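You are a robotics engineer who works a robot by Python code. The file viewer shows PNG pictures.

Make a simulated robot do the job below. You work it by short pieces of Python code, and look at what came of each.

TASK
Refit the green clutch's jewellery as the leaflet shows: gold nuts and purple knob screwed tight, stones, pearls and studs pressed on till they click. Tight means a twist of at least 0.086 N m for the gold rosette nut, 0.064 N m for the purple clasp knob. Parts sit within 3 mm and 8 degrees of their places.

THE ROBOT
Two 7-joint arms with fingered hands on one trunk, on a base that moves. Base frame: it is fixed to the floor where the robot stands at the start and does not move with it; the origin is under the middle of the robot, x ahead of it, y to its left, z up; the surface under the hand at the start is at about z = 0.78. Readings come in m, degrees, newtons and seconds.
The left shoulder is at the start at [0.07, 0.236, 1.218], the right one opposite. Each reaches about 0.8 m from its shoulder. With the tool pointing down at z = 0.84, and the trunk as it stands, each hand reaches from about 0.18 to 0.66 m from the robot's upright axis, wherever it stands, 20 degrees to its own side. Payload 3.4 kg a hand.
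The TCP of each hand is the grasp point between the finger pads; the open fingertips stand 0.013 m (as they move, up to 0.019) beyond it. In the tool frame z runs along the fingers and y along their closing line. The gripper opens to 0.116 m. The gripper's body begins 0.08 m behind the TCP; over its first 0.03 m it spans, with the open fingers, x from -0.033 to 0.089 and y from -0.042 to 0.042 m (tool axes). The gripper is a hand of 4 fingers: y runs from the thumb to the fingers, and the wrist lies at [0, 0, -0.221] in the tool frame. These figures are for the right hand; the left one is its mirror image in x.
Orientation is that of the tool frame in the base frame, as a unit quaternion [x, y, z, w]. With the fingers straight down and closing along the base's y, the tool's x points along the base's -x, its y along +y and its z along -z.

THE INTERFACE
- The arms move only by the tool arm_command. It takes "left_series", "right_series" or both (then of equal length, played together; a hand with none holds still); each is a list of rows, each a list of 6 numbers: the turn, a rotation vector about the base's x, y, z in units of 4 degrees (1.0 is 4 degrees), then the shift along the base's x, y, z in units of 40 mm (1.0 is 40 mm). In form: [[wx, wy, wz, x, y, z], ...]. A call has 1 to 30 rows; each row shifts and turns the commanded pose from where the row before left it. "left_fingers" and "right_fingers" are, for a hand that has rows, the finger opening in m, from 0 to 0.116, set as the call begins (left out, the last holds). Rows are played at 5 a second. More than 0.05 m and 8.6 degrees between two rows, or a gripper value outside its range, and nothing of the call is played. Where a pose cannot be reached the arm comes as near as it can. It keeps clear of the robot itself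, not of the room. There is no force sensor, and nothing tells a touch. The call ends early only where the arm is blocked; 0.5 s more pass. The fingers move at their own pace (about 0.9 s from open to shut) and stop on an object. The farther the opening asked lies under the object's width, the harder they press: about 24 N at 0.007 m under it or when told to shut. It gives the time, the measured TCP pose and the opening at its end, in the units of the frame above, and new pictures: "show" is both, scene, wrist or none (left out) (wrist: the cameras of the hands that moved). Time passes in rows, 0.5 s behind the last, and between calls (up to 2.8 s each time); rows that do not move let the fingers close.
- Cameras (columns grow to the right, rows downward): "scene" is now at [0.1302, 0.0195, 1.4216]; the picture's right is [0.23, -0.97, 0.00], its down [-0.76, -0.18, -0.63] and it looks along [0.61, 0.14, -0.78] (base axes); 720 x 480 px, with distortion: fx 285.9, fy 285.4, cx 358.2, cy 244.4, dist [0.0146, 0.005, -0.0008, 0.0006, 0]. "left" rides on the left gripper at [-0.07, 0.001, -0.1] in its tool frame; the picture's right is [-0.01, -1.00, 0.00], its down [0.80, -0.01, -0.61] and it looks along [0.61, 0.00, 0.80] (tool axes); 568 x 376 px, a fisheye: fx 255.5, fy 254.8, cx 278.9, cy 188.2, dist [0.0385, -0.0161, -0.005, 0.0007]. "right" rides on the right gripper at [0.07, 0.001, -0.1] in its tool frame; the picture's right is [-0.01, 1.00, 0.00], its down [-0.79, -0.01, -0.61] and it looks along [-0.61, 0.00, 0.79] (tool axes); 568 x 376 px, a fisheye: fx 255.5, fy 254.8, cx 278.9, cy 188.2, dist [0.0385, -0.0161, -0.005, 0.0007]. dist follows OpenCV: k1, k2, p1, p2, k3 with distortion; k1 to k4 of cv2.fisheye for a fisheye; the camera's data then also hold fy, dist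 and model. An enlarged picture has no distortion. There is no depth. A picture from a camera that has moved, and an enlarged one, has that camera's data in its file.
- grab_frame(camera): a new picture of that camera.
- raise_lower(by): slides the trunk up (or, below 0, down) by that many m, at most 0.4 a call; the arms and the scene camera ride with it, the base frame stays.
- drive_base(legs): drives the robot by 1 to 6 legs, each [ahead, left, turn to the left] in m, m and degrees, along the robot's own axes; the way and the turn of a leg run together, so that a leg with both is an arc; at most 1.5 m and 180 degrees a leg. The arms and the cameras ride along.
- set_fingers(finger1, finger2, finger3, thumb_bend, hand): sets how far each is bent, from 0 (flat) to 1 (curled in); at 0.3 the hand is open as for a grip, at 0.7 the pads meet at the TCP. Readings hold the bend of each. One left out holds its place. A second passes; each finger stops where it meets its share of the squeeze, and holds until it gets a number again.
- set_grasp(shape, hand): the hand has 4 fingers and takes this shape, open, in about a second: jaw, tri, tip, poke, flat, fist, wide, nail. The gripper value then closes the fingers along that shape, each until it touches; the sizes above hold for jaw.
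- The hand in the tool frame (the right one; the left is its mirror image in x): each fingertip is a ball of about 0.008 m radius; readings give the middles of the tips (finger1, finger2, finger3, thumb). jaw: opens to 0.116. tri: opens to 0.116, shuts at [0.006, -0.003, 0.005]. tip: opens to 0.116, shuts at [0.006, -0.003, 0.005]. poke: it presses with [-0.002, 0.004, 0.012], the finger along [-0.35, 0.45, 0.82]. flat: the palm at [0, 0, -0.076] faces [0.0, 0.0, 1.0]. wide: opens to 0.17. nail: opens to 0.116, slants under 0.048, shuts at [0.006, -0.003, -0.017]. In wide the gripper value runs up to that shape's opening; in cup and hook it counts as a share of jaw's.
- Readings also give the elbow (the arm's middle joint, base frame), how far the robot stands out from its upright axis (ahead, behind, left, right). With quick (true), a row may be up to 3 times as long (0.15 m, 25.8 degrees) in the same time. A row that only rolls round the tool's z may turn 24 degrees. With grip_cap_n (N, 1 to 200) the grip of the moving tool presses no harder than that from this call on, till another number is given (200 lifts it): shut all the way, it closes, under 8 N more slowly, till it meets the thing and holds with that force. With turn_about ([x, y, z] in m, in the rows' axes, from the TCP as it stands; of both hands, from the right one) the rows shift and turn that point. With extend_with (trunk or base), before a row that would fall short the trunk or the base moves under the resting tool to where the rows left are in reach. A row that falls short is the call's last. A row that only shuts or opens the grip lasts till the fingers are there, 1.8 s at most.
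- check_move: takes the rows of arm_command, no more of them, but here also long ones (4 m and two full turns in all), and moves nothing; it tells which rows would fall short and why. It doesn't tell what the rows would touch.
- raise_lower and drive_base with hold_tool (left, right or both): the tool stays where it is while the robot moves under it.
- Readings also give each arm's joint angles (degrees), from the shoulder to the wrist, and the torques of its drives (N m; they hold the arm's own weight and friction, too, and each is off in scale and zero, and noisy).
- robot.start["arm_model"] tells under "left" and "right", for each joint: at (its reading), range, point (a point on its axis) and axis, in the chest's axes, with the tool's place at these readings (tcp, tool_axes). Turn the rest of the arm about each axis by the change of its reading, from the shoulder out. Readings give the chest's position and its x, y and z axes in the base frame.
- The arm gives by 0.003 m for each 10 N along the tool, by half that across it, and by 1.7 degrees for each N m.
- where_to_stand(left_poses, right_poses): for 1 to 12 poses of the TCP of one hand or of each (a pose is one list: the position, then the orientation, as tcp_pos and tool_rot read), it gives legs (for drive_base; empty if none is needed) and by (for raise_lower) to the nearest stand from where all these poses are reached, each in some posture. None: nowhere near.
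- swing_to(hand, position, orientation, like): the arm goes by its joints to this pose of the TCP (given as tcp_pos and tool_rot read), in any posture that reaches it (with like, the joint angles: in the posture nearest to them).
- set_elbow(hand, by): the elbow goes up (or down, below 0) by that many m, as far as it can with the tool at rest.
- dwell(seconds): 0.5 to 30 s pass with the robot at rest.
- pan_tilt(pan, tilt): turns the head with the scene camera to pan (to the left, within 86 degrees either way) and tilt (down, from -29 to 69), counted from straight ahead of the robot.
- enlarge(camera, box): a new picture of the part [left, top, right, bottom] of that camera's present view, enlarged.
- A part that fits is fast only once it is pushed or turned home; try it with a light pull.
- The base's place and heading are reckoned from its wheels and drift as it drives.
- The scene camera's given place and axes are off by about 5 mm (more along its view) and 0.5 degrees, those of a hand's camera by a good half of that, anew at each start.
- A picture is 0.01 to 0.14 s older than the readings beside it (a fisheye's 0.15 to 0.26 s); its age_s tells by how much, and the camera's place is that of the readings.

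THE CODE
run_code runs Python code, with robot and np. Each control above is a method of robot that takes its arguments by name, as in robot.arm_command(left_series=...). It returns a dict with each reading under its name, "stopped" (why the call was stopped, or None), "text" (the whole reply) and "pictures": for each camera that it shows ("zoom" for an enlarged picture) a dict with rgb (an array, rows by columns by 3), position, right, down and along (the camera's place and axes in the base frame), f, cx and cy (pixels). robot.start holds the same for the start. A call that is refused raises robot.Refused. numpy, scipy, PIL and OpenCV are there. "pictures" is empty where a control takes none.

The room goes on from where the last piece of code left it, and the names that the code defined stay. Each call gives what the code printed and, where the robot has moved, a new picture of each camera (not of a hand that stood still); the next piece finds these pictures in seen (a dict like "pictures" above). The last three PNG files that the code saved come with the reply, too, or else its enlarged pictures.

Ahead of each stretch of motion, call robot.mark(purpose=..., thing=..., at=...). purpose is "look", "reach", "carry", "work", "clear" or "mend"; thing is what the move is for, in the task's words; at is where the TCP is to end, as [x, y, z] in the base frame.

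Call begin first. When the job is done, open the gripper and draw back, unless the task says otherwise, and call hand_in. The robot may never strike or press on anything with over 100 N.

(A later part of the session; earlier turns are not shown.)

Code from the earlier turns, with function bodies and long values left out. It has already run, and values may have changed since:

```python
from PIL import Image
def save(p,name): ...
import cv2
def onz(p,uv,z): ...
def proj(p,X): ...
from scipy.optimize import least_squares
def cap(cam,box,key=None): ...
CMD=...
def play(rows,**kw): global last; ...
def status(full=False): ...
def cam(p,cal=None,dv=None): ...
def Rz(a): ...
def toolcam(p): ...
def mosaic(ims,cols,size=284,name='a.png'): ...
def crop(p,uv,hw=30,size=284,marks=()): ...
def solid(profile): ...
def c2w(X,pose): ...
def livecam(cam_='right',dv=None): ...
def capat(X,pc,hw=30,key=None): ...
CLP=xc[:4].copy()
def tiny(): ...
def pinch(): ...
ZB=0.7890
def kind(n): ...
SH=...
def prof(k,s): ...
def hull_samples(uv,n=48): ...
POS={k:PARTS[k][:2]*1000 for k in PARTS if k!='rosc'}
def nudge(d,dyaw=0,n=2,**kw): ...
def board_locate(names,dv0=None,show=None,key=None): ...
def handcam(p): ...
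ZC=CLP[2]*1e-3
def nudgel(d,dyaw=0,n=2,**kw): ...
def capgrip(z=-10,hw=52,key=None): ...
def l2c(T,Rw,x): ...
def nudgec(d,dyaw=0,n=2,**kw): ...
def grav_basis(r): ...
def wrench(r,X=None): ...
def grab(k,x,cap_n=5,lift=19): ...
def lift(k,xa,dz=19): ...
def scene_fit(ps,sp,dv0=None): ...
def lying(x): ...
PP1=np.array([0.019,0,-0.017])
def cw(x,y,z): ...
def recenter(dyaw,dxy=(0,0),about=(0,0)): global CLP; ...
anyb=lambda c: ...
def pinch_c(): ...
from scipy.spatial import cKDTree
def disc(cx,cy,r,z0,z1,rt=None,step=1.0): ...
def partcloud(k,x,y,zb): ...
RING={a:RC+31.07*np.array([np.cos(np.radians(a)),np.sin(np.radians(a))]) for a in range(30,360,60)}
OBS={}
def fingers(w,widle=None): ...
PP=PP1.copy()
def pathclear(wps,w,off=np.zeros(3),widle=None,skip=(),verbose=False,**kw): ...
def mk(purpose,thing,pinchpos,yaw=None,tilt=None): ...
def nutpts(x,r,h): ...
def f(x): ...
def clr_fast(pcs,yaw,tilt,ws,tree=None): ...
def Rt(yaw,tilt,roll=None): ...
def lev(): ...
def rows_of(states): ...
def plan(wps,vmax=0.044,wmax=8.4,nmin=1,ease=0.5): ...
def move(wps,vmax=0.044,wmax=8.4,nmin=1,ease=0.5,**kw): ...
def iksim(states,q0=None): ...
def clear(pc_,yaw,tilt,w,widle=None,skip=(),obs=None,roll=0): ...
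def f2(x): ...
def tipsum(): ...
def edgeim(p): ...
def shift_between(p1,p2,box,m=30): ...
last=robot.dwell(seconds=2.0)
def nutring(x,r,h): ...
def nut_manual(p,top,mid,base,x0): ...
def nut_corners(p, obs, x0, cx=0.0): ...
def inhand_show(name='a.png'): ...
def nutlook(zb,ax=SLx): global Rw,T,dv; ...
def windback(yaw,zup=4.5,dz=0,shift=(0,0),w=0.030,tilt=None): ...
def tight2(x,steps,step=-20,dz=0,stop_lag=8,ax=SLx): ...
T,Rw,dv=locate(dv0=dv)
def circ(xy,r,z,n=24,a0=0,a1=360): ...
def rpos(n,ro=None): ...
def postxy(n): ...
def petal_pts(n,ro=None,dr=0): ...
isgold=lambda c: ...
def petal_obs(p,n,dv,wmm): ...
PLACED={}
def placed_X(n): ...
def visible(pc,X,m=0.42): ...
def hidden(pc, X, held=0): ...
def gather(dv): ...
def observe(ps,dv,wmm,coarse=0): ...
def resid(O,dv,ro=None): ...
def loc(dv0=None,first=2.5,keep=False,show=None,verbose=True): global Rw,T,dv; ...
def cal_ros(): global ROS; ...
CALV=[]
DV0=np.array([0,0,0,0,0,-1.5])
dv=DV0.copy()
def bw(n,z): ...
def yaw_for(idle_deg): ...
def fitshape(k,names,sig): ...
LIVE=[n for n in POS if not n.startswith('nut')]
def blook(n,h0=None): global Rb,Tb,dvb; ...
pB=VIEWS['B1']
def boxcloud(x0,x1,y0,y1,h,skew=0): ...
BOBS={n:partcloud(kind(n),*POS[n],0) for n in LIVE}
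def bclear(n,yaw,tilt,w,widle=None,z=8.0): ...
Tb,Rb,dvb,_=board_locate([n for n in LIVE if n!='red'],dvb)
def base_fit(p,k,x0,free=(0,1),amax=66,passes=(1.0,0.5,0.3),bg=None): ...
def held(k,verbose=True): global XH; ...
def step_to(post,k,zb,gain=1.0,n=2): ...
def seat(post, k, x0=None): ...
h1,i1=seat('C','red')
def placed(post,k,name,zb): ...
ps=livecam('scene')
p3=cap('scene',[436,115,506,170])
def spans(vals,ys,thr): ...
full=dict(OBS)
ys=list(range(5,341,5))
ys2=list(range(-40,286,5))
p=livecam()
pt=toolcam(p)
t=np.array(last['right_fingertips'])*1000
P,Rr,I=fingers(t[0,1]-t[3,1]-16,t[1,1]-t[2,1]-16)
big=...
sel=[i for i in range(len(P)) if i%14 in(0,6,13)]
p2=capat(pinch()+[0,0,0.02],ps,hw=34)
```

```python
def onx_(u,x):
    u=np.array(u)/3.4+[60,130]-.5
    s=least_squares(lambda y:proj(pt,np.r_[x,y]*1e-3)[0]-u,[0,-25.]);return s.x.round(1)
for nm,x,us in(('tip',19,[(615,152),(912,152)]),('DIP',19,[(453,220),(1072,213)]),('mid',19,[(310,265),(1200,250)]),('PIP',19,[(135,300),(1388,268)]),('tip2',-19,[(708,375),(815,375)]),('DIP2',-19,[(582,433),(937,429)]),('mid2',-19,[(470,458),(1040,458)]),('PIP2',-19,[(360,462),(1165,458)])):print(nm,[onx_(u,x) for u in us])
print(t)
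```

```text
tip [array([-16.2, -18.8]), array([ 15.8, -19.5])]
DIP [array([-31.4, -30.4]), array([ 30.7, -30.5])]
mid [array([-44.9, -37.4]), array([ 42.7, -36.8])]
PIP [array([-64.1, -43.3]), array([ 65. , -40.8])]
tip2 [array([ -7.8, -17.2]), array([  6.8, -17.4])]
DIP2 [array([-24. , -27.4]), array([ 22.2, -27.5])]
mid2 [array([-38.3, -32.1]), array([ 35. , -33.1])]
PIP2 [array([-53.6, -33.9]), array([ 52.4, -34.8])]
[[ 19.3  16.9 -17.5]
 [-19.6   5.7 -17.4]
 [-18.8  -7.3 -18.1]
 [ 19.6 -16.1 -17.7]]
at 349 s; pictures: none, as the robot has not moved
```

```python
def fingers(w,widle=None):
    widle=w if widle is None else widle;P=[];Rr=[];I=[]
    for j,(x,ww) in enumerate(((19,w),(-19,widle))):
        for s in(1,-1):
            y=ww/2+8;J=np.array([[x,s*y,-17],[x,s*(y+15.5),-27.3],[x,s*(y+28.5),-32.5],[x,s*(y+47),-36.5]]);r=[8,8.2,9,10]
            for a in range(3):
                for t in np.linspace(0,1,6):P.append(J[a]+t*(J[a+1]-J[a]));Rr.append(r[a]+t*(r[a+1]-r[a]));I.append(j)
    return np.array(P),np.array(Rr),np.array(I)
for a in RING:
    n='R%d'%a
    for nm,ob in(('bare',OBS),('full',full)):
        v=[min(clear([*rpos(n),12.0],y,1,10.5,-3,skip=[n,'ros'],obs=ob))[0] for y in ys];print(n,nm,spans(v,ys,1.5),'best',max(v),ys[int(np.argmax(v))])
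for n in LIVE:print(n,POS[n].round(),spans([min(bclear(n,y,1,24)[0],bclear(n,y,1,10,-3)[0]) for y in ys2],ys2,2.0))
```

```text
R30 bare [(300, 310)] best 3.5 300
R30 full [(300, 300)] best 2.1 300
R90 bare [(5, 30), (335, 340)] best 5.1 5
R90 full [] best 1.2 5
R150 bare [(55, 65)] best 4.4 60
R150 full [(60, 60)] best 2.1 60
R210 bare [(120, 130)] best 3.7 125
R210 full [(120, 120)] best 2.1 120
R270 bare [(130, 230)] best 7.9 180
R270 full [(180, 180)] best 2.1 180
R330 bare [(235, 245)] best 3.8 240
R330 full [(240, 240)] best 2.1 240
pearl1 [757. 272.] [(-35, 45), (110, 115)]
pearl2 [746. 196.] [(265, 275)]
pearl3 [777.  48.] [(-30, -15), (35, 130), (145, 165), (195, 210)]
pearl4 [572. 223.] [(-40, -25), (20, 30), (250, 260)]
pearl5 [512.  79.] [(-40, 285)]
pink1 [724. 280.] [(40, 45), (115, 130)]
pink2 [778.   3.] [(20, 25), (150, 160)]
pink3 [740. -33.] [(-40, -15), (105, 125), (145, 265), (275, 285)]
blue1 [681. 274.] [(65, 80), (115, 260)]
blue2 [574. 263.] [(-35, -30), (25, 150), (200, 210)]
blue3 [534. 215.] [(70, 75), (125, 255)]
black1 [788. 118.] [(-30, -15), (0, 165), (180, 195), (215, 285)]
black2 [808. -33.] [(-40, 25), (55, 70), (190, 205), (235, 285)]
black3 [ 682. -100.] [(-40, 25), (255, 285)]
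black4 [540. -57.] [(-40, 285)]
knob [642. -65.] [(20, 40), (60, 215), (240, 260)]
at 349 s; pictures: none, as the robot has not moved
```

```python
OFC=np.array([-.0026,-.0006,-.003]);OFB=np.array([0.0,-.0025,-.0012])
WID={'stone':.024,'black':.024,'pearl':.023,'knob':.031}
THING={'stone':None,'black':'black stud','pearl':'pearl','knob':'purple clasp knob'}
def thing(n): return THING[kind(n)] or n[:-1]+' stone'
def cruise(a,b,ya,yb,ta,tb,za,zb,ztop):
    # from pinch a straight up, across at ztop, straight down to pinch b
    a=np.array(a);b=np.array(b);d=b-a;L=np.linalg.norm(d[:2]);u=d[:2]/L;f=min(0.3,0.045/L);W=[]
    def w(xy,z,s):return(np.r_[xy,z],ya+(yb-ya)*s,ta+(tb-ta)*s)
    return [w(a[:2]+u*0.002,za,0.03),w(a[:2]+d[:2]*f,ztop[0],0.28),w(a[:2]+d[:2]*(1-f),ztop[1],0.78),w(b[:2]-u*0.001,zb,0.985),w(b[:2],b[2],1)]
def worst_clear(wps,w,wi,heldr=0,**kw):
    st,rows=plan(wps,**kw);best=(99,'',0)
    C=np.concatenate([c2w(o*1e-3,CLP) for o in OBS.values()]+[np.c_[o[:,:2]*1e-3,ZB+o[:,2]*1e-3] for m,o in BOBS.items() if m in LIVE or m.startswith('rail')]+[CLSURF]);tr=cKDTree(C)
    P,Rr,I=fingers(w,wi)
    if heldr:P=np.r_[P,[PP1*1000]];Rr=np.r_[Rr,heldr]
    S_=np.r_[[np.r_[pinch(),CMD['yaw'],CMD['tilt'],CMD['roll']]],st];S_=np.concatenate([np.linspace(S_[i],S_[i+1],3,endpoint=False) for i in range(len(S_)-1)]+[S_[-1:]]);out=[]
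    for s_ in S_:out.append((tr.query((P-PP1*1000)*1e-3@Rt(*s_[3:]).T+s_[:3])[0]*1000-Rr).min())
    q=iksim(st);return len(st),np.round(out[::3],0).tolist(),'ik %.2f'%q[:,7].max(),'j7',q[[0,-1],6].round(0)
CLSURF=c2w(np.array([[x,y,0] for x in range(-116,117,4) for y in range(-72,73,4)]+[[x,y,-6] for x in range(-12,13,3) for y in range(72,103,3)]+[[0,91.4,2.4]])*1e-3,CLP)
def go_pick(n,yaw,tilt=1.0,dry=False):
    global dvb
    k=kind(n);a=pinch();b=bw(n,21.5)+OFB
    wps=cruise(a,b,CMD['yaw'],yaw,CMD['tilt'],tilt,max(a[2]+0.008,ZC+0.029),b[2]+0.018,(ZC+0.045,max(ZC+0.022,ZC+0.042-0.15*np.linalg.norm(b[:2]-cw(115,0,0)[:2]))))
    print(worst_clear(wps,WID[k]*1000,WID[k]*1000,vmax=0.04))
    if dry:return
    mk('reach',thing(n),bw(n,8),yaw,tilt);move(wps,vmax=0.04,right_fingers=WID[k]);dvb=np.array([0,0,0,0,0,-1.5])
go_pick('blue1',72,dry=True)
print([(y,bclear('blue1',y,1,24),bclear('blue1',y,1,10,-3)) for y in(55,60,65,70,75,80)])
```

```text
(8, [-1.0, 11.0, 20.0, 20.0, 27.0, 18.0, 13.0, 14.0, 7.0], 'ik 0.00', 'j7', array([107.,  77.]))
[(55, (-3.6, 'pink1'), (1.3, 'pink1')), (60, (-0.7, 'pink1'), (3.4, 'pink1')), (65, (2.4, 'pink1'), (5.8, 'pink1')), (70, (5.5, 'pink1'), (8.5, 'pink1')), (75, (6.1, 'pink1'), (7.8, 'pink1')), (80, (4.0, 'pink1'), (5.4, 'pink1'))]
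at 349 s; pictures: none, as the robot has not moved
```

```python
def down_on(n,over=2.2):
    x,i0,h=blook(n)
    nudgel([x[0],x[1]+0.3,x[2]+8.0-over],n=3);print('  F',wrench(last)[:3].round(1));tipsum()
    x,i1,h=blook(n);return x,h,[i0,i1]
go_pick('blue1',72);status()
x,h,ims=down_on('blue1');mosaic(ims,2,380)
```

```text
(8, [-1.0, 11.0, 20.0, 20.0, 27.0, 18.0, 13.0, 14.0, 7.0], 'ik 0.00', 'j7', array([107.,  77.]))
t 352.0 stop None tcp [0.6869 0.2925 0.7989] yaw 72.0 err mm [0.3 3.1 6.3] deg [ 0.01  0.16 -0.14] open 0.0238
  q [56.0, 54.9, -59.1, 89.8, -108.4, 90.8, 78.0] tau [12.51, 2.83, 5.83, 1.68, -0.01, 0.11, 0.0]
board ['pearl2', 'blue1', 'blue2'] dv [ 0.02 -0.03  0.28 -0.37  0.2  -1.6 ] height 25.2 +-0.2 pinch-cmd [-0.9  4.1  4.9]
fit stone [  1.43   1.76 -24.89  -0.    -0.03  -0.04] n 34 cost 5.3
  F [ 1.4 -0.9 -6.2]
  t 353.2 op 24.4 gap1 24.5 (mid -0.0) z1 -17.5 -18.0 | gap2 24.8 z2 -18.3 -17.6
board ['pearl2', 'blue1', 'blue2'] dv [-0.09 -0.23  0.25  0.38  0.18  0.6 ] height 8.2 +-0.2 pinch-cmd [-0.5  4.4  7. ]
fit stone [ 0.35 -0.74 -8.11  0.   -0.   -0.04] n 30 cost 6.3
at 353 s; pictures: scene, right, a.png
```

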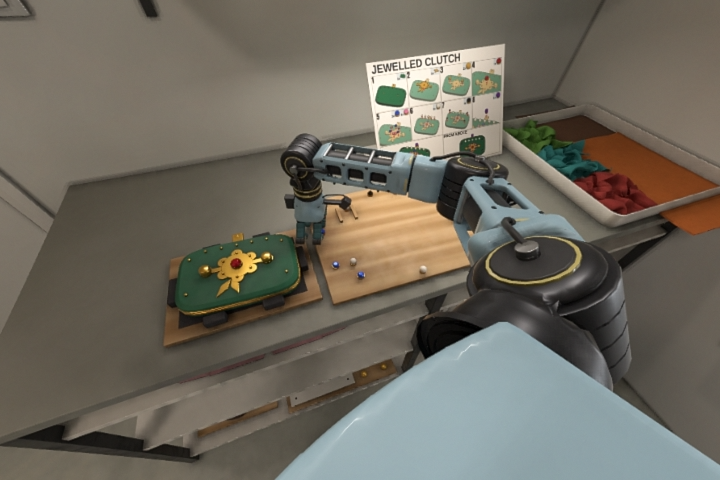

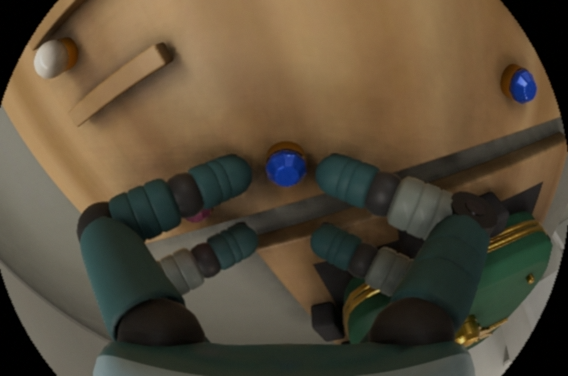

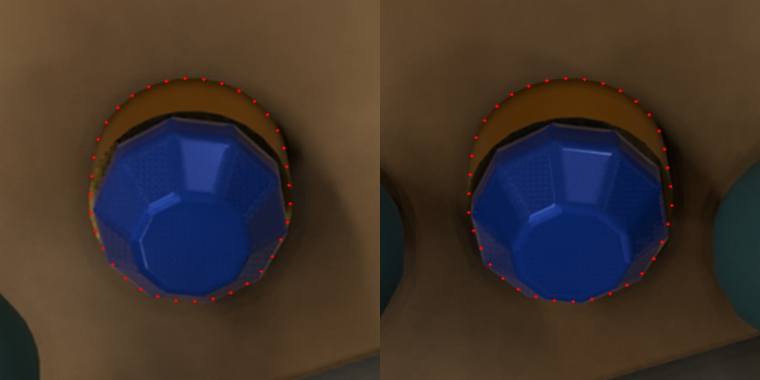

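```python
def grip(n,x,capn=4):
    global Tb,Rb,dvb,XA,PA
    k=kind(n);play([[0]*6]*7,right_fingers=0.0,grip_cap_n=capn);tipsum()
    try:
        Tb,Rb,dvb,_=board_locate([m for m in LIVE if m!=n],dvb);h=((Tb+Rb@PP)[2]-ZB)*1000
    except Exception as e: print('no landmarks',e);h=7.3
    PA=capgrip(hw=62);XA,c,m=base_fit(PA,k,[x[0],0,-h],passes=(1.8,0.8,0.4,0.3));print('  on board',XA.round(2),'cost %.0f'%c,m);return h
def showhand(p,k,x,size=380):
    uv=proj(handcam(p),solid(prof(k,SH[k]))+np.array(x[:3])*1e-3);return crop(p,(uv.min(0)+uv.max(0))/2,np.ptp(uv,axis=0).max()*.8,size,marks=hull_samples(uv,30)[0])
h=grip('blue1',x)
mk('carry','blue stone',cw(*rpos('R90'),12),12,1)
nudge([0,0,10],n=2);tipsum()
PH=capgrip(hw=62);XH,c,m=base_fit(PH,'stone',XA,free=(1,2));print(XH,c,m,shift_between(PA,PH,(215,215,355,385)))
mosaic([showhand(PA,'stone',XA),showhand(PH,'stone',XH)],2,380)
```

```text
t 354.9 op 10.4 gap1 11.5 (mid 0.6) z1 -17.5 -18.3 | gap2 4.2 z2 -18.6 -18.7
board ['pearl2', 'blue2'] dv [ 0.07 -0.04  0.19 -0.25  0.09 -2.18] height 7.4 +-0.2 pinch-cmd [-0.1  4.6  6.2]
  on board [ 0.63 -0.53 -7.38] cost 3 30
  t 355.8 op 10.1 gap1 11.5 (mid 0.6) z1 -17.5 -18.3 | gap2 3.1 z2 -19.3 -18.7
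[ 0.6317 -0.4737 -7.6378] 2.4311108738480605 30 (np.int64(-1), np.int64(-1), 0.95)
at 356 s; pictures: scene, right, a.png
```

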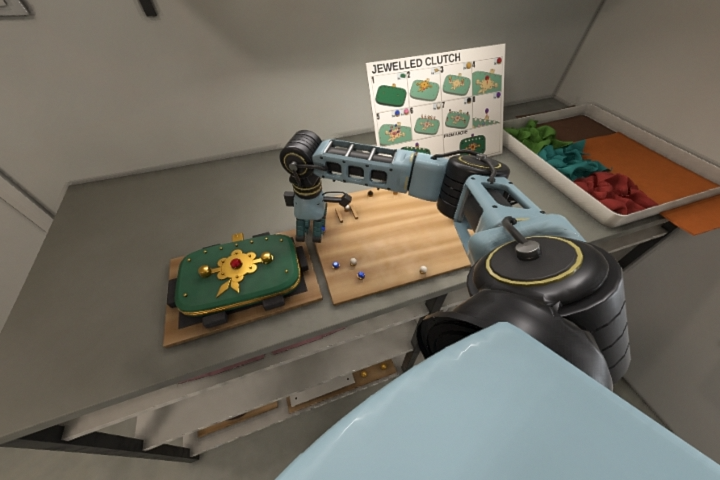

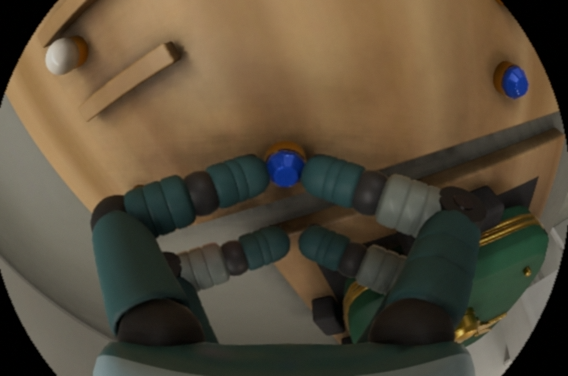

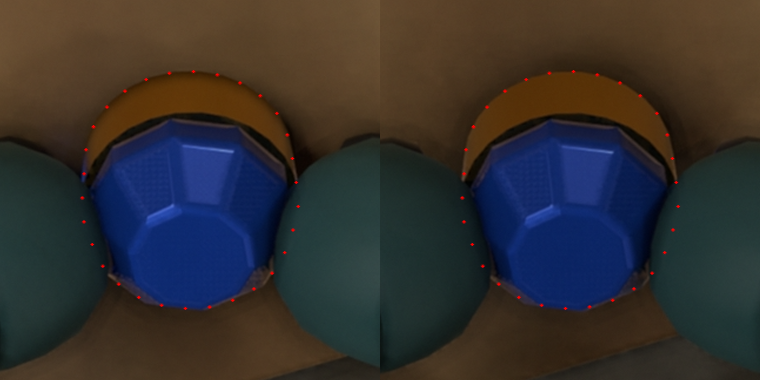

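```python
def toppost(post): return 9.0 if post[0] in 'CR' else (2.4 if post=='K' else 5.2)
def go_place(n,post,yaw,tilt=1.0,hover=7.0,dry=False,vmax=0.035):
    global dv,XH
    k=kind(n);a=pinch();xo=Rz(yaw+180)@np.r_[XH[:2],0]*1e-3;b=cw(*postxy(post),toppost(post)+hover-XH[2])+OFC-xo
    far=np.linalg.norm(a[:2]-cw(115,0,0)[:2])
    wps=cruise(a,b,CMD['yaw'],yaw,CMD['tilt'],tilt,ZB+0.034,b[2]+0.016,(max(ZC+0.022,ZC+0.042-0.15*far),ZC+0.044))
    if n in LIVE:LIVE.remove(n)
    t=np.array(last['right_fingertips'])*1000
    print(worst_clear(wps,t[0,1]-t[3,1]-16,0,heldr=11,vmax=vmax))
    if dry:return
    mk('carry',thing(n),cw(*postxy(post),toppost(post)-5.2+8),yaw,tilt);move(wps,vmax=vmax);tipsum()
    loc(dv0=DV0);p,x,c,m=held(k)
    if c<25 and m>20:XH=x
    print('  base',l2c(T,Rw,XH).round(2),'miss',(l2c(T,Rw,XH)[:2]-postxy(post)).round(2));return showhand(p,k,XH)
i0=go_place('blue1','R90',12)
step_to('R90','stone',11.2);p,x,c,m=held('stone');mosaic([i0,showhand(p,'stone',XH)],2,380)
```

```text
(10, [8.0, 12.0, 18.0, 17.0, 24.0, 24.0, 28.0, 32.0, 25.0, 17.0, 1.0], 'ik 0.00', 'j7', array([ 78., 148.]))
  t 359.2 op 9.2 gap1 11.5 (mid 0.6) z1 -17.2 -18.3 | gap2 3.1 z2 -19.3 -18.7
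loc P2:18 FR:24 NL:24 R30:26 R150:26 R210:26 R330:26 dv [-0.39 -0.26 -0.17  1.33 -1.25 -2.55] sd [0.02 0.03 0.07] cost 25 | pinch [-1.58 30.25 24.88] true-cmd [0.5 2.5 4.2]
  in hand [ 0.63 -0.46 -8.19] cost 10 n 30 gem shift [7, -4, 0.71]
  base [-1.86 29.56 16.69] miss [-1.89 -2.07]
loc P2:24 FR:24 NL:24 R30:19 R90:7 R150:26 R210:26 R330:19 dv [-0.46 -0.21 -0.16  1.73 -0.15  0.46] sd [0.02 0.03 0.07] cost 17 | pinch [ 1.4  32.95 19.92] true-cmd [1.1 1.4 4.8]
  base [ 1.13 32.25 11.73] miss [1.09 0.61] F [ 0.5  0.1 -0.6] err [-0.4  1.5  5.6]
  in hand [ 0.63 -0.21 -8.4 ] cost 7 n 30 gem shift [5, -5, 0.71]
at 360 s; pictures: scene, right, a.png
```

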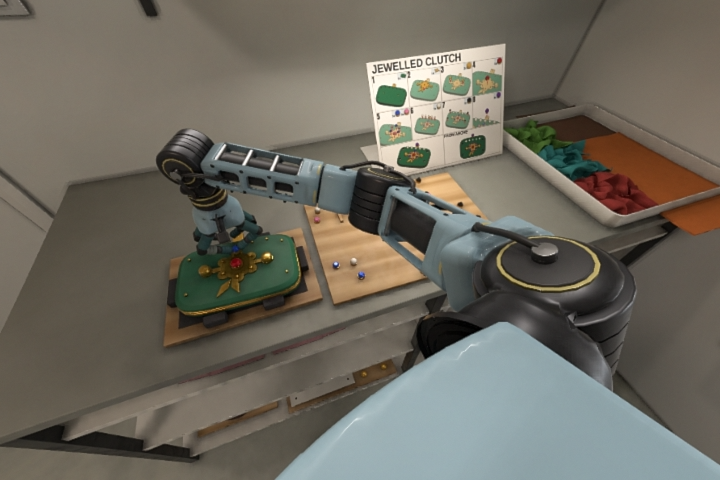

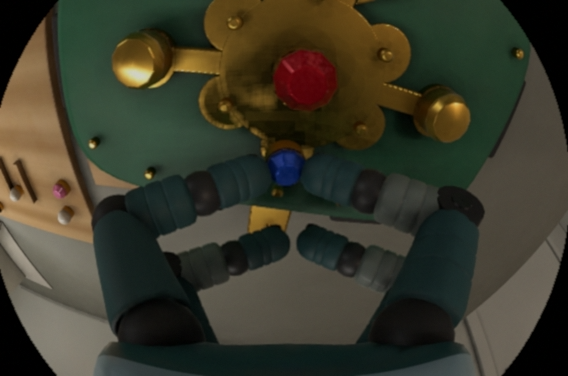

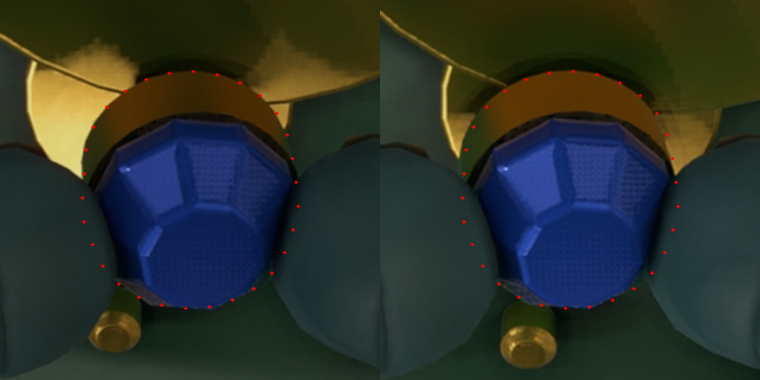

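```python
XH=x;print(l2c(T,Rw,XH))
step_to('R90','stone',8.7,gain=0.75,n=2);p,x,c,m=held('stone');XH=x;print(l2c(T,Rw,XH)[:2]-postxy('R90'));Image.fromarray(showhand(p,'stone',XH)).save('a.png');tipsum()
```

```text
[ 1.3684 32.2961 11.5259]
loc P2:24 FR:24 NL:24 R30:20 R150:26 R210:26 R330:16 dv [-0.36 -0.1  -0.21  1.51 -1.59  0.01] sd [0.02 0.03 0.07] cost 21 | pinch [ 1.11 33.83 16.7 ] true-cmd [2.5 0.8 4.4]
  base [ 1.08 33.19  8.3 ] miss [1.05 1.55] F [ 0.4 -0.9 -1.2] err [0.9 1.1 5.6]
  in hand [ 0.63 -0.33 -8.59] cost 5 n 30 gem shift [5, -4, 0.71]
[0.9266 1.5268]
  t 360.8 op 9.1 gap1 11.5 (mid 0.6) z1 -17.2 -18.3 | gap2 2.0 z2 -19.2 -18.7
at 361 s; pictures: scene, right, a.png
```

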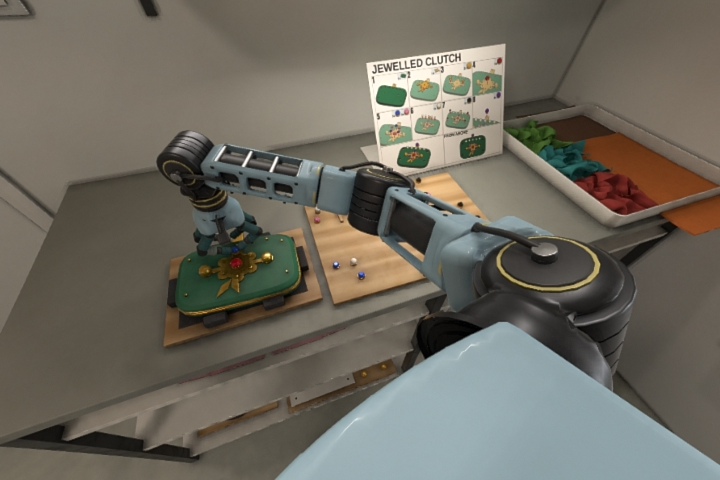

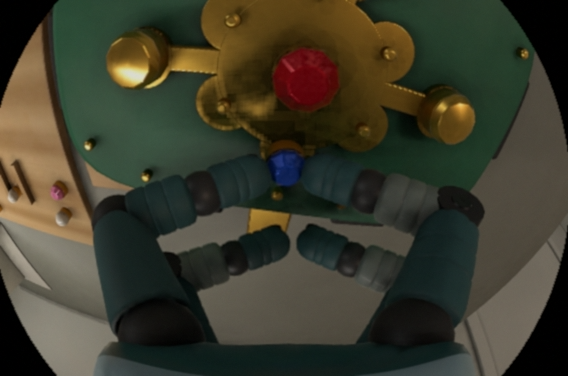

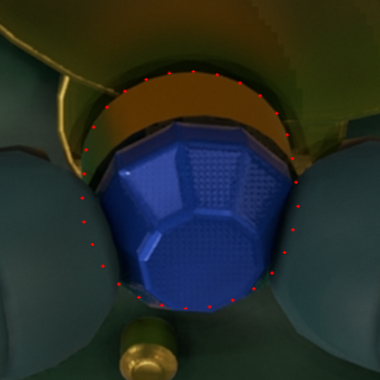

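```python
nudgec([-1.0,-1.9,-0.6],n=2);loc(first=1.5);p,x,c,m=held('stone');print(l2c(T,Rw,x)-np.r_[postxy('R90'),0],wrench(last));Image.fromarray(showhand(p,'stone',x)).save('a.png');tipsum()
```

```text
loc P1:19 P2:24 FR:24 NL:24 R30:19 R150:25 R210:26 R330:18 dv [-0.4  -0.16 -0.15  3.   -0.44 -1.7 ] sd [0.02 0.02 0.05] cost 20 | pinch [ 0.55 32.74 15.02] true-cmd [3.3 0.3 3.3]
  in hand [ 0.63 -0.33 -8.75] cost 5 n 30 gem shift [5, -4, 0.7]
[0.3747 0.4379 6.2656] [-0.2878 -0.0552 -0.9126 -0.0146]
  t 361.4 op 9.1 gap1 11.5 (mid 0.6) z1 -17.2 -18.3 | gap2 2.0 z2 -19.2 -18.7
at 361 s; pictures: scene, a.png
```

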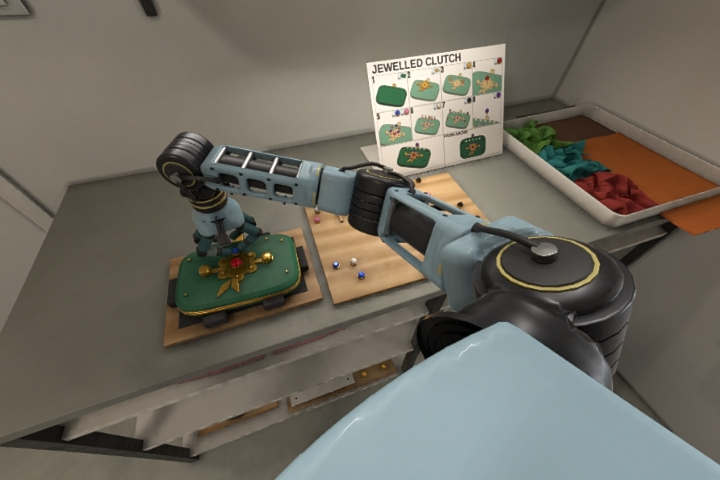

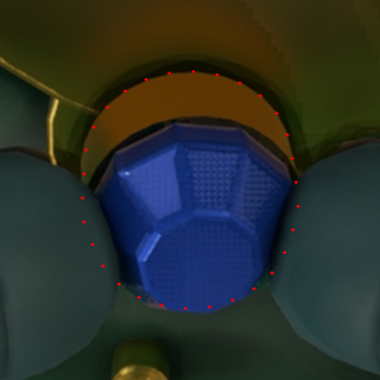

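```python
def press(post,k,n,zp,shift=(0,0),capn=200):
    mk('work',thing(n),cw(*postxy(post),zp))
    d=zp-pinch_c()[2];nudgec([shift[0],shift[1],d],n=4,right_fingers=0.0,grip_cap_n=capn);tipsum();print('  F',wrench(last)[:3].round(1))
    loc(first=1.5);return seat(post,k)
def pull(post,k,n,up=8.0):
    play([[0]*6]*1,right_fingers=0.0,grip_cap_n=3);nudge([0,0,up],n=3);tipsum()
    loc(first=1.5);return seat(post,k)
h0,i0=press('R90','stone','blue1',9.8,(-0.5,-0.5));Image.fromarray(i0).save('a.png')
```

```text
t 362.6 op 6.4 gap1 5.8 (mid -0.1) z1 -18.9 -19.1 | gap2 -5.4 z2 -20.5 -22.8
  F [ -2.6   1.1 -10.6]
loc P1:20 P2:24 FR:24 NL:24 R30:17 R150:26 R210:26 R330:26 dv [-0.39 -0.09 -0.24  1.88 -0.5  -1.8 ] sd [0.02 0.02 0.05] cost 21 | pinch [ 0.03 31.22 13.42] true-cmd [2.3 0.3 6.9]
  seat: base height 3.21 side miss -0.14 cost 6 n 30
at 363 s; pictures: scene, a.png
```

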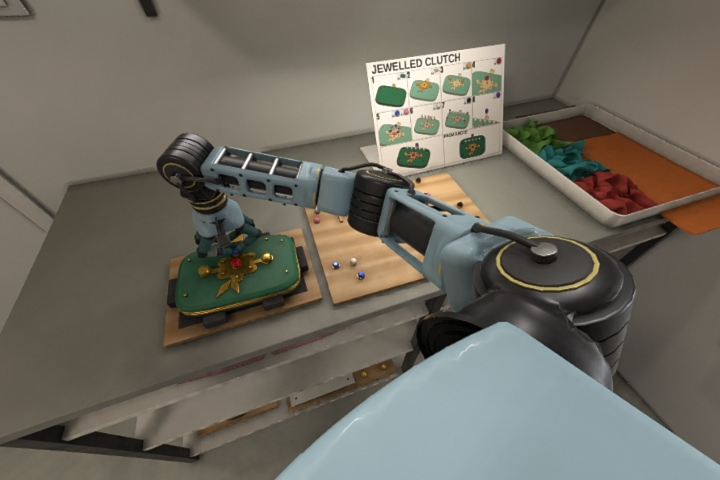

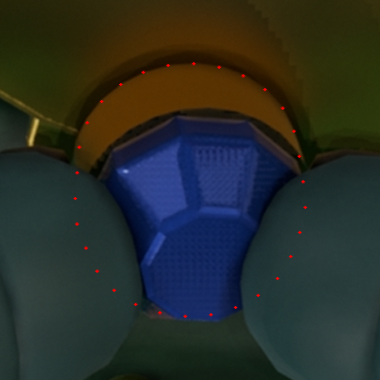

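```python
play([[0]*6]*2,right_fingers=0.0,grip_cap_n=3);tipsum();print(wrench(last));loc(first=1.5);h0,i0=seat('R90','stone')
Image.fromarray(i0).save('a.png')
```

```text
t 363.5 op 6.5 gap1 6.6 (mid -0.5) z1 -18.9 -17.0 | gap2 -1.0 z2 -19.8 -19.7
[-3.1894  1.0305 -9.8339 -0.0459]
loc P1:19 P2:24 FR:24 NL:24 R30:18 R150:25 R210:26 R330:26 dv [-0.4  -0.2  -0.24  1.91 -0.51 -1.8 ] sd [0.02 0.02 0.05] cost 22 | pinch [ 0.14 31.57 12.97] true-cmd [2.7 0.2 6.5]
  seat: base height 3.90 side miss -0.08 cost 2 n 30
at 364 s; pictures: scene, a.png
```

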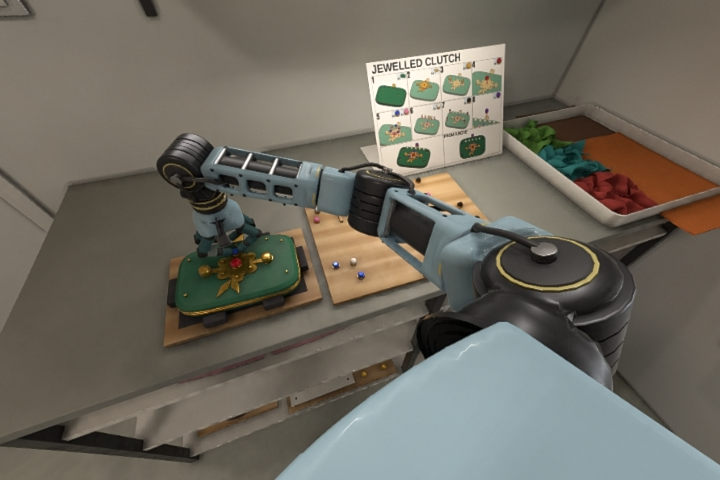

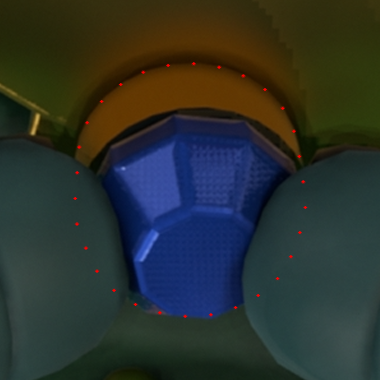

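```python
nudge([0,0,0.5],n=1,right_fingers=0.016);tipsum();loc(first=1.5);print(wrench(last))
play([[0]*6]*2,right_fingers=0.0,grip_cap_n=3);tipsum()
nudge([0,0,8.0],n=3);tipsum();loc(first=1.5);h0,i0=seat('R90','stone');Image.fromarray(i0).save('a.png')
```

```text
t 364.7 op 15.5 gap1 17.4 (mid -0.7) z1 -20.9 -17.3 | gap2 4.4 z2 -19.2 -19.8
loc P1:24 P2:24 FR:24 NL:24 R30:15 R150:18 R210:26 R330:26 dv [-0.3  -0.11 -0.2   1.93 -1.02 -1.62] sd [0.02 0.02 0.05] cost 21 | pinch [-0.32 30.53  9.16] true-cmd [1.6 0.7 2.2]
[-0.0706  0.5284 -1.1186  0.0035]
  t 366.0 op 8.1 gap1 12.0 (mid -1.0) z1 -19.6 -17.0 | gap2 -4.9 z2 -16.9 -16.8
  t 367.2 op 6.1 gap1 8.9 (mid -0.4) z1 -18.9 -18.2 | gap2 -4.9 z2 -16.9 -16.8
loc P2:24 FR:24 NL:24 R30:18 R150:26 R210:26 R330:26 dv [-0.31 -0.11 -0.19  2.44 -1.92 -1.39] sd [0.02 0.03 0.07] cost 18 | pinch [ 0.32 31.32 17.11] true-cmd [2.4 0.  2.1]
  seat: base height 4.04 side miss 0.09 cost 2 n 30
at 367 s; pictures: scene, right, a.png
```

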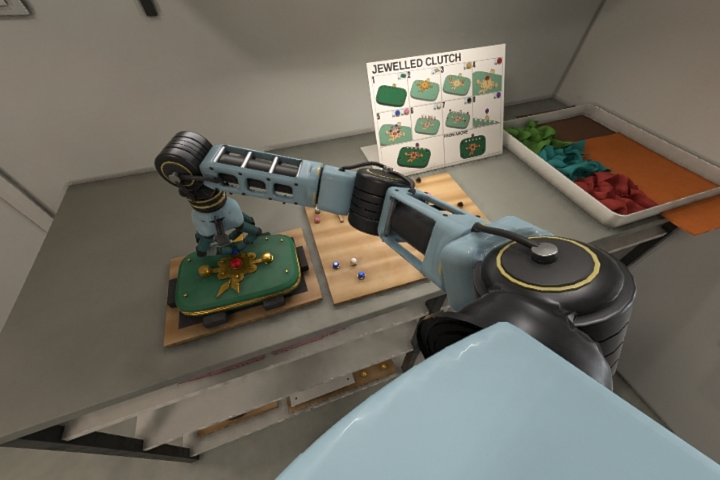

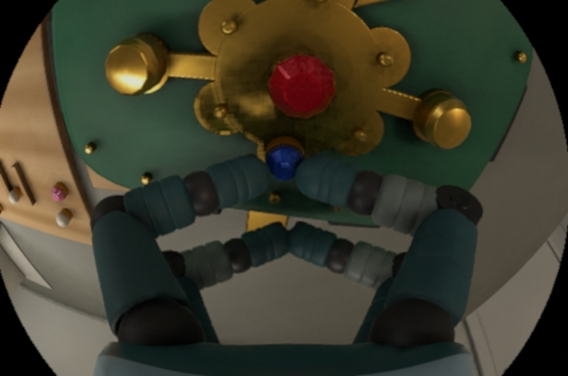

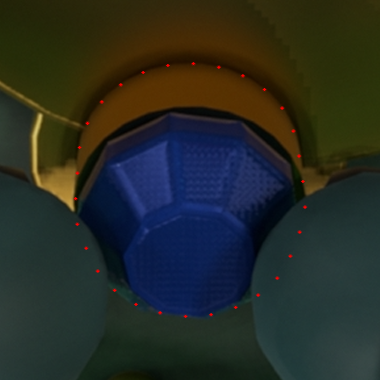

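```python
placed('R90','stone','blue1',3.7)
print('age',capgrip().get('age_s'),livecam().get('age_s'))
def move(wps,vmax=0.044,wmax=8.4,nmin=1,ease=0.5,settle=0,**kw):
    st,rows=plan(wps,vmax,wmax,nmin,ease)
    if settle:st=np.r_[st,[st[-1]]*settle];rows=np.r_[rows,np.zeros((settle,6))]
    k=int(np.ceil(len(rows)/30));ch=np.array_split(np.arange(len(rows)),k)
    for c in ch:
        play(rows[c],**kw);kw.pop('right_fingers',None);CMD['yaw'],CMD['tilt'],CMD['roll']=st[c[-1],3:6]
        if last['stopped']:print('STOPPED',last['stopped']);break
    return last
def go_pick(n,yaw,tilt=1.0,dry=False):
    global dvb
    k=kind(n);a=pinch();b=bw(n,22)+OFB
    wps=cruise(a,b,CMD['yaw'],yaw,CMD['tilt'],tilt,max(a[2]+0.010,ZC+0.029),b[2]+0.018,(ZC+0.045,max(ZC+0.022,ZC+0.042-0.15*np.linalg.norm(b[:2]-cw(115,0,0)[:2]))))
    print(worst_clear(wps,WID[k]*1000,WID[k]*1000,vmax=0.04))
    if dry:return
    mk('reach',thing(n),bw(n,8),yaw,tilt);move(wps,vmax=0.04,settle=2,right_fingers=WID[k]);dvb=np.array([0,0,0,0,0,-1.5])
def down_on(n,over=2.2):
    x,i0,h=blook(n)
    nudgel([x[0],x[1]+0.3,x[2]+8.0-over],n=3,settle=1);print('  F',wrench(last)[:3].round(1));tipsum()
    x,i1,h=blook(n);return x,h,[i0,i1]
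def step_to(post,k,zb,gain=1.0,n=2):
    global XH
    c=l2c(T,Rw,XH);d=np.r_[postxy(post),zb]-c;p0=pinch_c();nudgec([d[0]*gain,d[1]*gain,d[2]],n=n,settle=1)
    loc(first=1.5,keep=len(CALV)<8);p,x,c_,m=held(k)
    if c_<25 and m>20:XH=x
    print('  asked',(d*[gain,gain,1]).round(2),'went',(pinch_c()-p0).round(2),'base',l2c(T,Rw,XH)[2].round(2),'miss',(l2c(T,Rw,XH)[:2]-postxy(post)).round(2),'F',wrench(last)[:3].round(1));return showhand(p,k,XH)
def go_place(n,post,yaw,tilt=1.0,hover=6.0,dry=False,vmax=0.04):
    global dv,XH
    k=kind(n);a=pinch();xo=Rz(yaw+180)@np.r_[XH[:2],0]*1e-3;b=cw(*postxy(post),toppost(post)+hover-XH[2])+OFC-xo
    far=np.linalg.norm(a[:2]-cw(115,0,0)[:2])
    wps=cruise(a,b,CMD['yaw'],yaw,CMD['tilt'],tilt,ZB+0.034,b[2]+0.016,(max(ZC+0.022,ZC+0.042-0.15*far),ZC+0.044))
    if n in LIVE:LIVE.remove(n)
    t=np.array(last['right_fingertips'])*1000
    print(worst_clear(wps,t[0,1]-t[3,1]-16,0,heldr=11,vmax=vmax))
    if dry:return
    mk('carry',thing(n),cw(*postxy(post),toppost(post)-5.2+8),yaw,tilt);move(wps,vmax=vmax,settle=2);tipsum()
    loc(dv0=DV0);p,x,c,m=held(k)
    if c<25 and m>20:XH=x
    print('  base',l2c(T,Rw,XH).round(2),'miss',(l2c(T,Rw,XH)[:2]-postxy(post)).round(2));return showhand(p,k,XH)
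def pickspans(n):
    print(n,spans([min(bclear(n,y,1,24)[0],bclear(n,y,1,10,-3)[0]) for y in ys2],ys2,2.0))
pickspans('pink1');print([(y,bclear('pink1',y,1,24)) for y in range(35,70,5)])
go_pick('pink1',45,dry=True);tiny()
```

```text
age 0.193 0.193
pink1 [(40, 45), (110, 225)]
[(35, (0.1, 'pearl1')), (40, (2.4, 'pearl1')), (45, (3.2, 'pearl1')), (50, (1.0, 'pearl1')), (55, (-1.4, 'pearl1')), (60, (-3.7, 'pearl1')), (65, (-5.8, 'pearl1'))]
(7, [3.0, 12.0, 27.0, 28.0, 24.0, 23.0, 17.0, 8.0], 'ik 0.00', 'j7', array([146.,  94.]))
at 367 s; pictures: t.png
```

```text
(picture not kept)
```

```python
ctl={'red':(211.5,221),'pearl2':(191.5,144),'blue1':(113.5,227),'pearl1':(96.5,152),'pearl4':(212.5,328),'black1':(267,93),'blue2':(157,340),'blue3':(237,373),'pearl5':(433,354),'black4':(588,281),'knob':(540,176),'black3':(554,131),'pink3':(452,98),'pink2':(397,75),'pearl3':(348,84),'black2':(422,45)}
A=np.array([np.ravel(onz(pB,u,ZB+0.009))[:2]*1000 for u in ctl.values()]);Bm=np.array([POS[n] for n in ctl]);M=np.linalg.lstsq(np.c_[A,np.ones(len(A))],Bm,rcond=None)[0];print(np.abs(np.c_[A,np.ones(len(A))]@M-Bm).max(0))
def b1(u,z=0):return np.r_[np.ravel(onz(pB,u,ZB+z*1e-3))[:2]*1000,1]@M
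print('corners',[b1(u).round(1) for u in[(53,126),(154,468),(518,19),(667,220),(638,323)]])
print('holder board',[b1(u).round(1) for u in[(46,213),(115,451)]])
for n in LIVE:print(n,POS[n].round(1),end='; ')
print(OBS.keys())
```

```text
[1.5133 0.97  ]
corners [array([804.3, 301.9]), array([484.6, 285.9]), array([ 825.9, -136.7]), array([ 580.6, -148.3]), array([501.9, -78.8])]
holder board [array([713.7, 322. ]), array([502.9, 308.4])]
pearl1 [757.4 272.5]; pearl2 [745.7 195.6]; pearl3 [777.2  48. ]; pearl4 [572.  222.9]; pearl5 [511.7  79.3]; pink1 [724.4 279.8]; pink2 [778.2   3. ]; pink3 [740.2 -32.5]; blue2 [574.  262.7]; blue3 [533.7 215.5]; black1 [787.8 118.2]; black2 [807.7 -32.7]; black3 [682.  -99.6]; black4 [539.9 -56.6]; knob [641.8 -65.5]; dict_keys(['P0', 'P1', 'P2', 'P3', 'P4', 'FL', 'FR', 'NL', 'NR', 'R30', 'R90', 'R150', 'R210', 'R270', 'R330', 'C', 'ros', 'SL', 'SR'])
at 367 s; pictures: none, as the robot has not moved
```

```python
go_pick('pink1',43);status()
x,h,ims=down_on('pink1');mosaic(ims,2,380)
```

```text
(7, [3.0, 12.0, 27.0, 28.0, 24.0, 23.0, 16.0, 7.0], 'ik 0.00', 'j7', array([146.,  96.]))
t 369.4 stop None tcp [0.7393 0.292  0.7994] yaw 43.0 err mm [0.8 1.5 6.3] deg [ 0.27 -0.13  0.07] open 0.0233
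  q [59.7, 48.0, -58.0, 73.6, -111.4, 90.9, 97.0] tau [13.07, 3.56, 5.35, 2.31, 0.01, -0.02, 0.04]
board ['pearl2', 'pink1'] dv [-0.04 -0.05  0.26 -0.96  0.21 -0.13] height 24.9 +-0.3 pinch-cmd [0.3 2.8 4.1]
fit stone [  0.8    0.3  -24.6   -0.    -0.04  -0.06] n 37 cost 8.5
  F [-2.8  0.1 -6.4]
  t 370.5 op 24.2 gap1 23.0 (mid -0.4) z1 -18.2 -17.8 | gap2 24.5 z2 -17.0 -17.9
board ['pearl2', 'pink1'] dv [-0.01 -0.04  0.19  0.06  0.66 -1.01] height 8.1 +-0.3 pinch-cmd [-0.1  2.1  6.1]
fit stone [-0.94 -0.62 -7.87 -0.   -0.01 -0.  ] n 26 cost 5.1
at 370 s; pictures: scene, right, a.png
```

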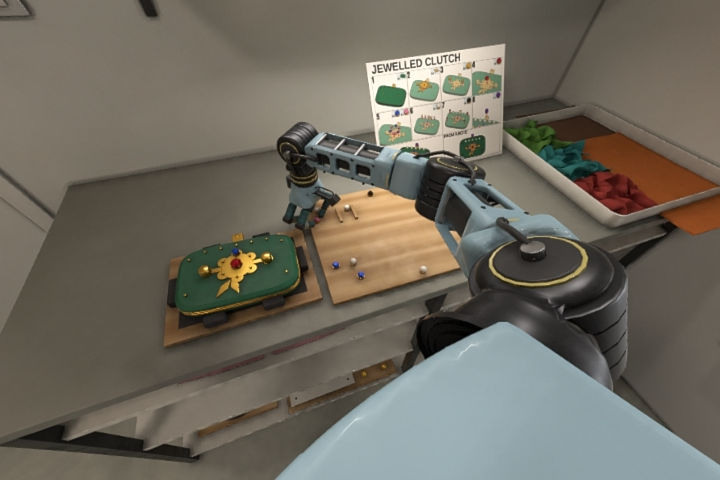

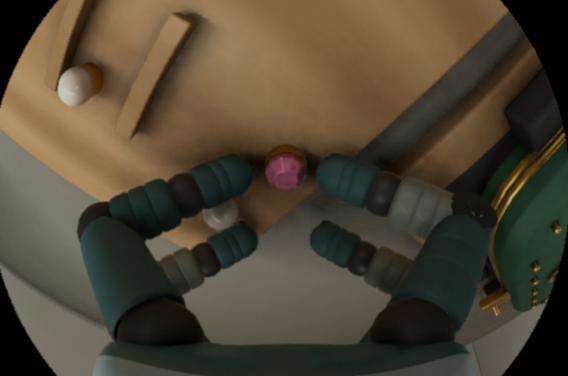

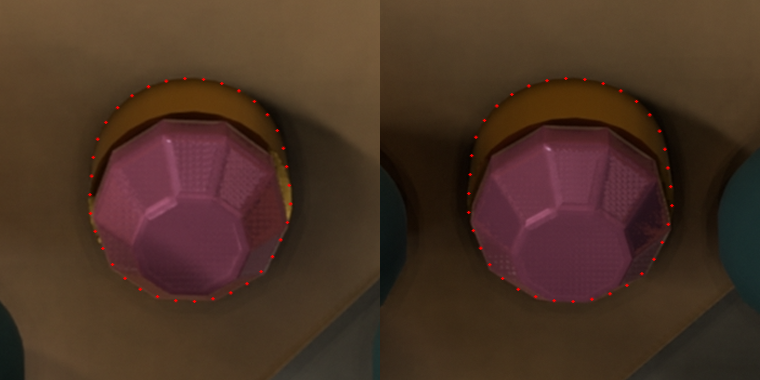

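```python
h=grip('pink1',x);XH=XA+[0,0,-0.7];PH=PA
i0=go_place('pink1','R150',61);mosaic([showhand(PA,'stone',XA),i0],2,380)
```

```text
t 372.0 op 9.2 gap1 10.8 (mid 0.3) z1 -18.5 -19.3 | gap2 -2.7 z2 -16.8 -19.5
board ['pearl2'] dv [ 0.03 -0.    0.    0.07 -0.7  -0.67] height 6.7 +-0.5 pinch-cmd [-0.4  2.3  4.7]
  on board [-1.46 -0.59 -6.7 ] cost 3 30
(9, [1.0, 14.0, 20.0, 24.0, 22.0, 24.0, 29.0, 16.0, 16.0, -1.0], 'ik 0.00', 'j7', array([ 96., 104.]))
  t 374.3 op 7.4 gap1 12.4 (mid -0.3) z1 -17.6 -16.5 | gap2 -2.7 z2 -16.8 -19.5
loc P2:23 P3:24 P4:24 R30:15 R90:9 R150:9 R210:26 R270:12 dv [-0.21 -0.2  -0.17  1.55 -2.15 -0.17] sd [0.04 0.02 0.1 ] cost 15 | pinch [-27.72  16.08  20.42] true-cmd [2.7 3.  1. ]
  in hand [-1.46 -0.33 -7.66] cost 2 n 30 gem shift [-5, -6, 0.73]
  base [-29.15  16.55  12.76] miss [-2.27  0.42]
at 374 s; pictures: scene, right, a.png
```

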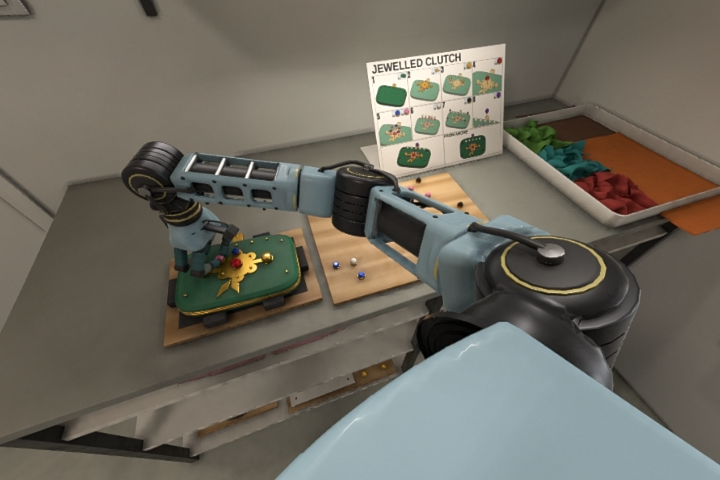

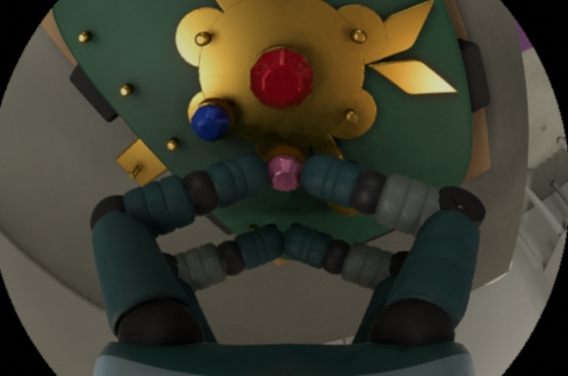

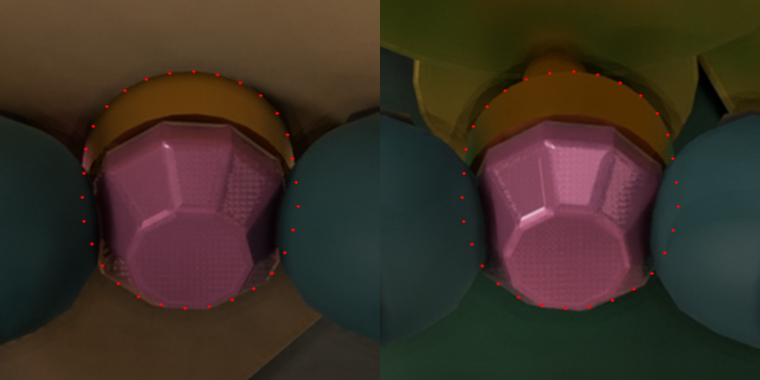

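```python
XH=XH+np.array([-0.3,0,-0.5])
i0=step_to('R150','stone',9.8);Image.fromarray(i0).save('a.png')
```

```text
loc P2:24 P3:24 P4:24 R30:14 R90:9 R210:26 R270:12 dv [ 0.08 -0.08 -0.19  3.28 -0.72 -2.23] sd [0.03 0.02 0.09] cost 10 | pinch [-24.18  16.2   17.5 ] true-cmd [3.4 2.  0.6]
  in hand [-1.76 -0.32 -8.28] cost 3 n 30 gem shift [-5, -6, 0.76]
  asked [ 2.53 -0.57 -2.46] went [ 3.54  0.12 -2.91] base 9.24 miss [0.97 0.72] F [-0.5 -0.2 -0.3]
at 375 s; pictures: scene, right, a.png
```

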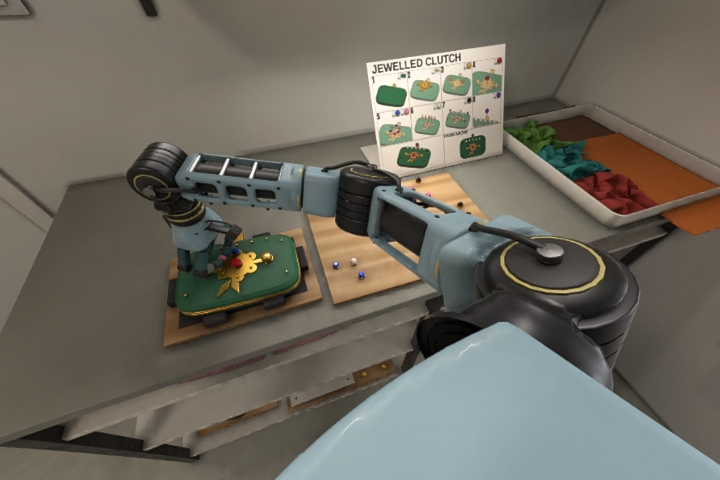

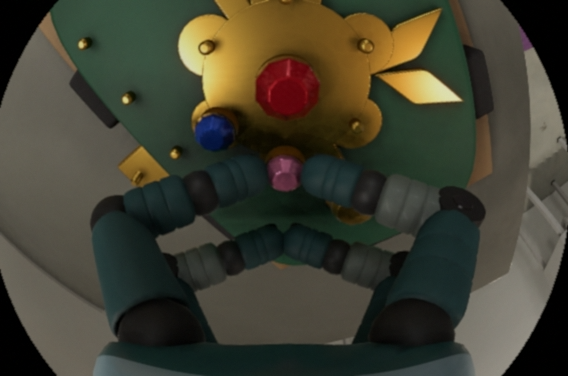

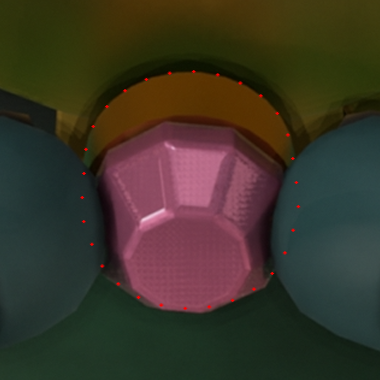

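```python
i0=step_to('R150','stone',7.6);Image.fromarray(i0).save('a.png')
```

```text
loc P2:24 P3:24 P4:24 R30:13 R90:9 R210:26 R270:13 dv [ 0.07 -0.22 -0.22  3.21 -1.73 -0.99] sd [0.03 0.03 0.09] cost 11 | pinch [-23.62  14.97  16.63] true-cmd [2.9 0.5 1.3]
  in hand [-1.76 -0.32 -8.29] cost 3 n 30 gem shift [-5, -6, 0.75]
  asked [-0.97 -0.72 -1.64] went [ 0.56 -1.23 -0.87] base 8.35 miss [ 1.54 -0.52] F [ 0.1  0.4 -0.7]
at 376 s; pictures: scene, a.png
```

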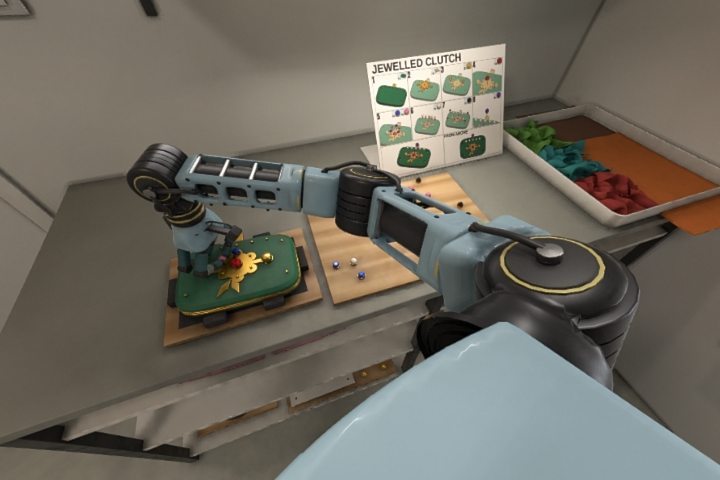

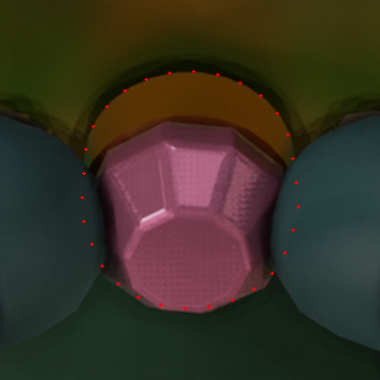

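```python
i0=step_to('R150','stone',7.0);Image.fromarray(i0).save('a.png')
```

```text
loc P2:23 P3:24 P4:24 R30:13 R90:9 R210:26 R270:12 dv [ 0.02 -0.21 -0.18  2.23 -1.83 -0.33] sd [0.03 0.02 0.09] cost 10 | pinch [-24.65  15.9   15.87] true-cmd [ 3.4 -0.   1.9]
  in hand [-1.76 -0.32 -8.3 ] cost 3 n 30 gem shift [-5, -6, 0.75]
  asked [-1.54  0.52 -1.35] went [-1.03  0.93 -0.76] base 7.58 miss [0.52 0.4 ] F [ 1.2 -0.  -0.2]
at 377 s; pictures: scene, a.png
```

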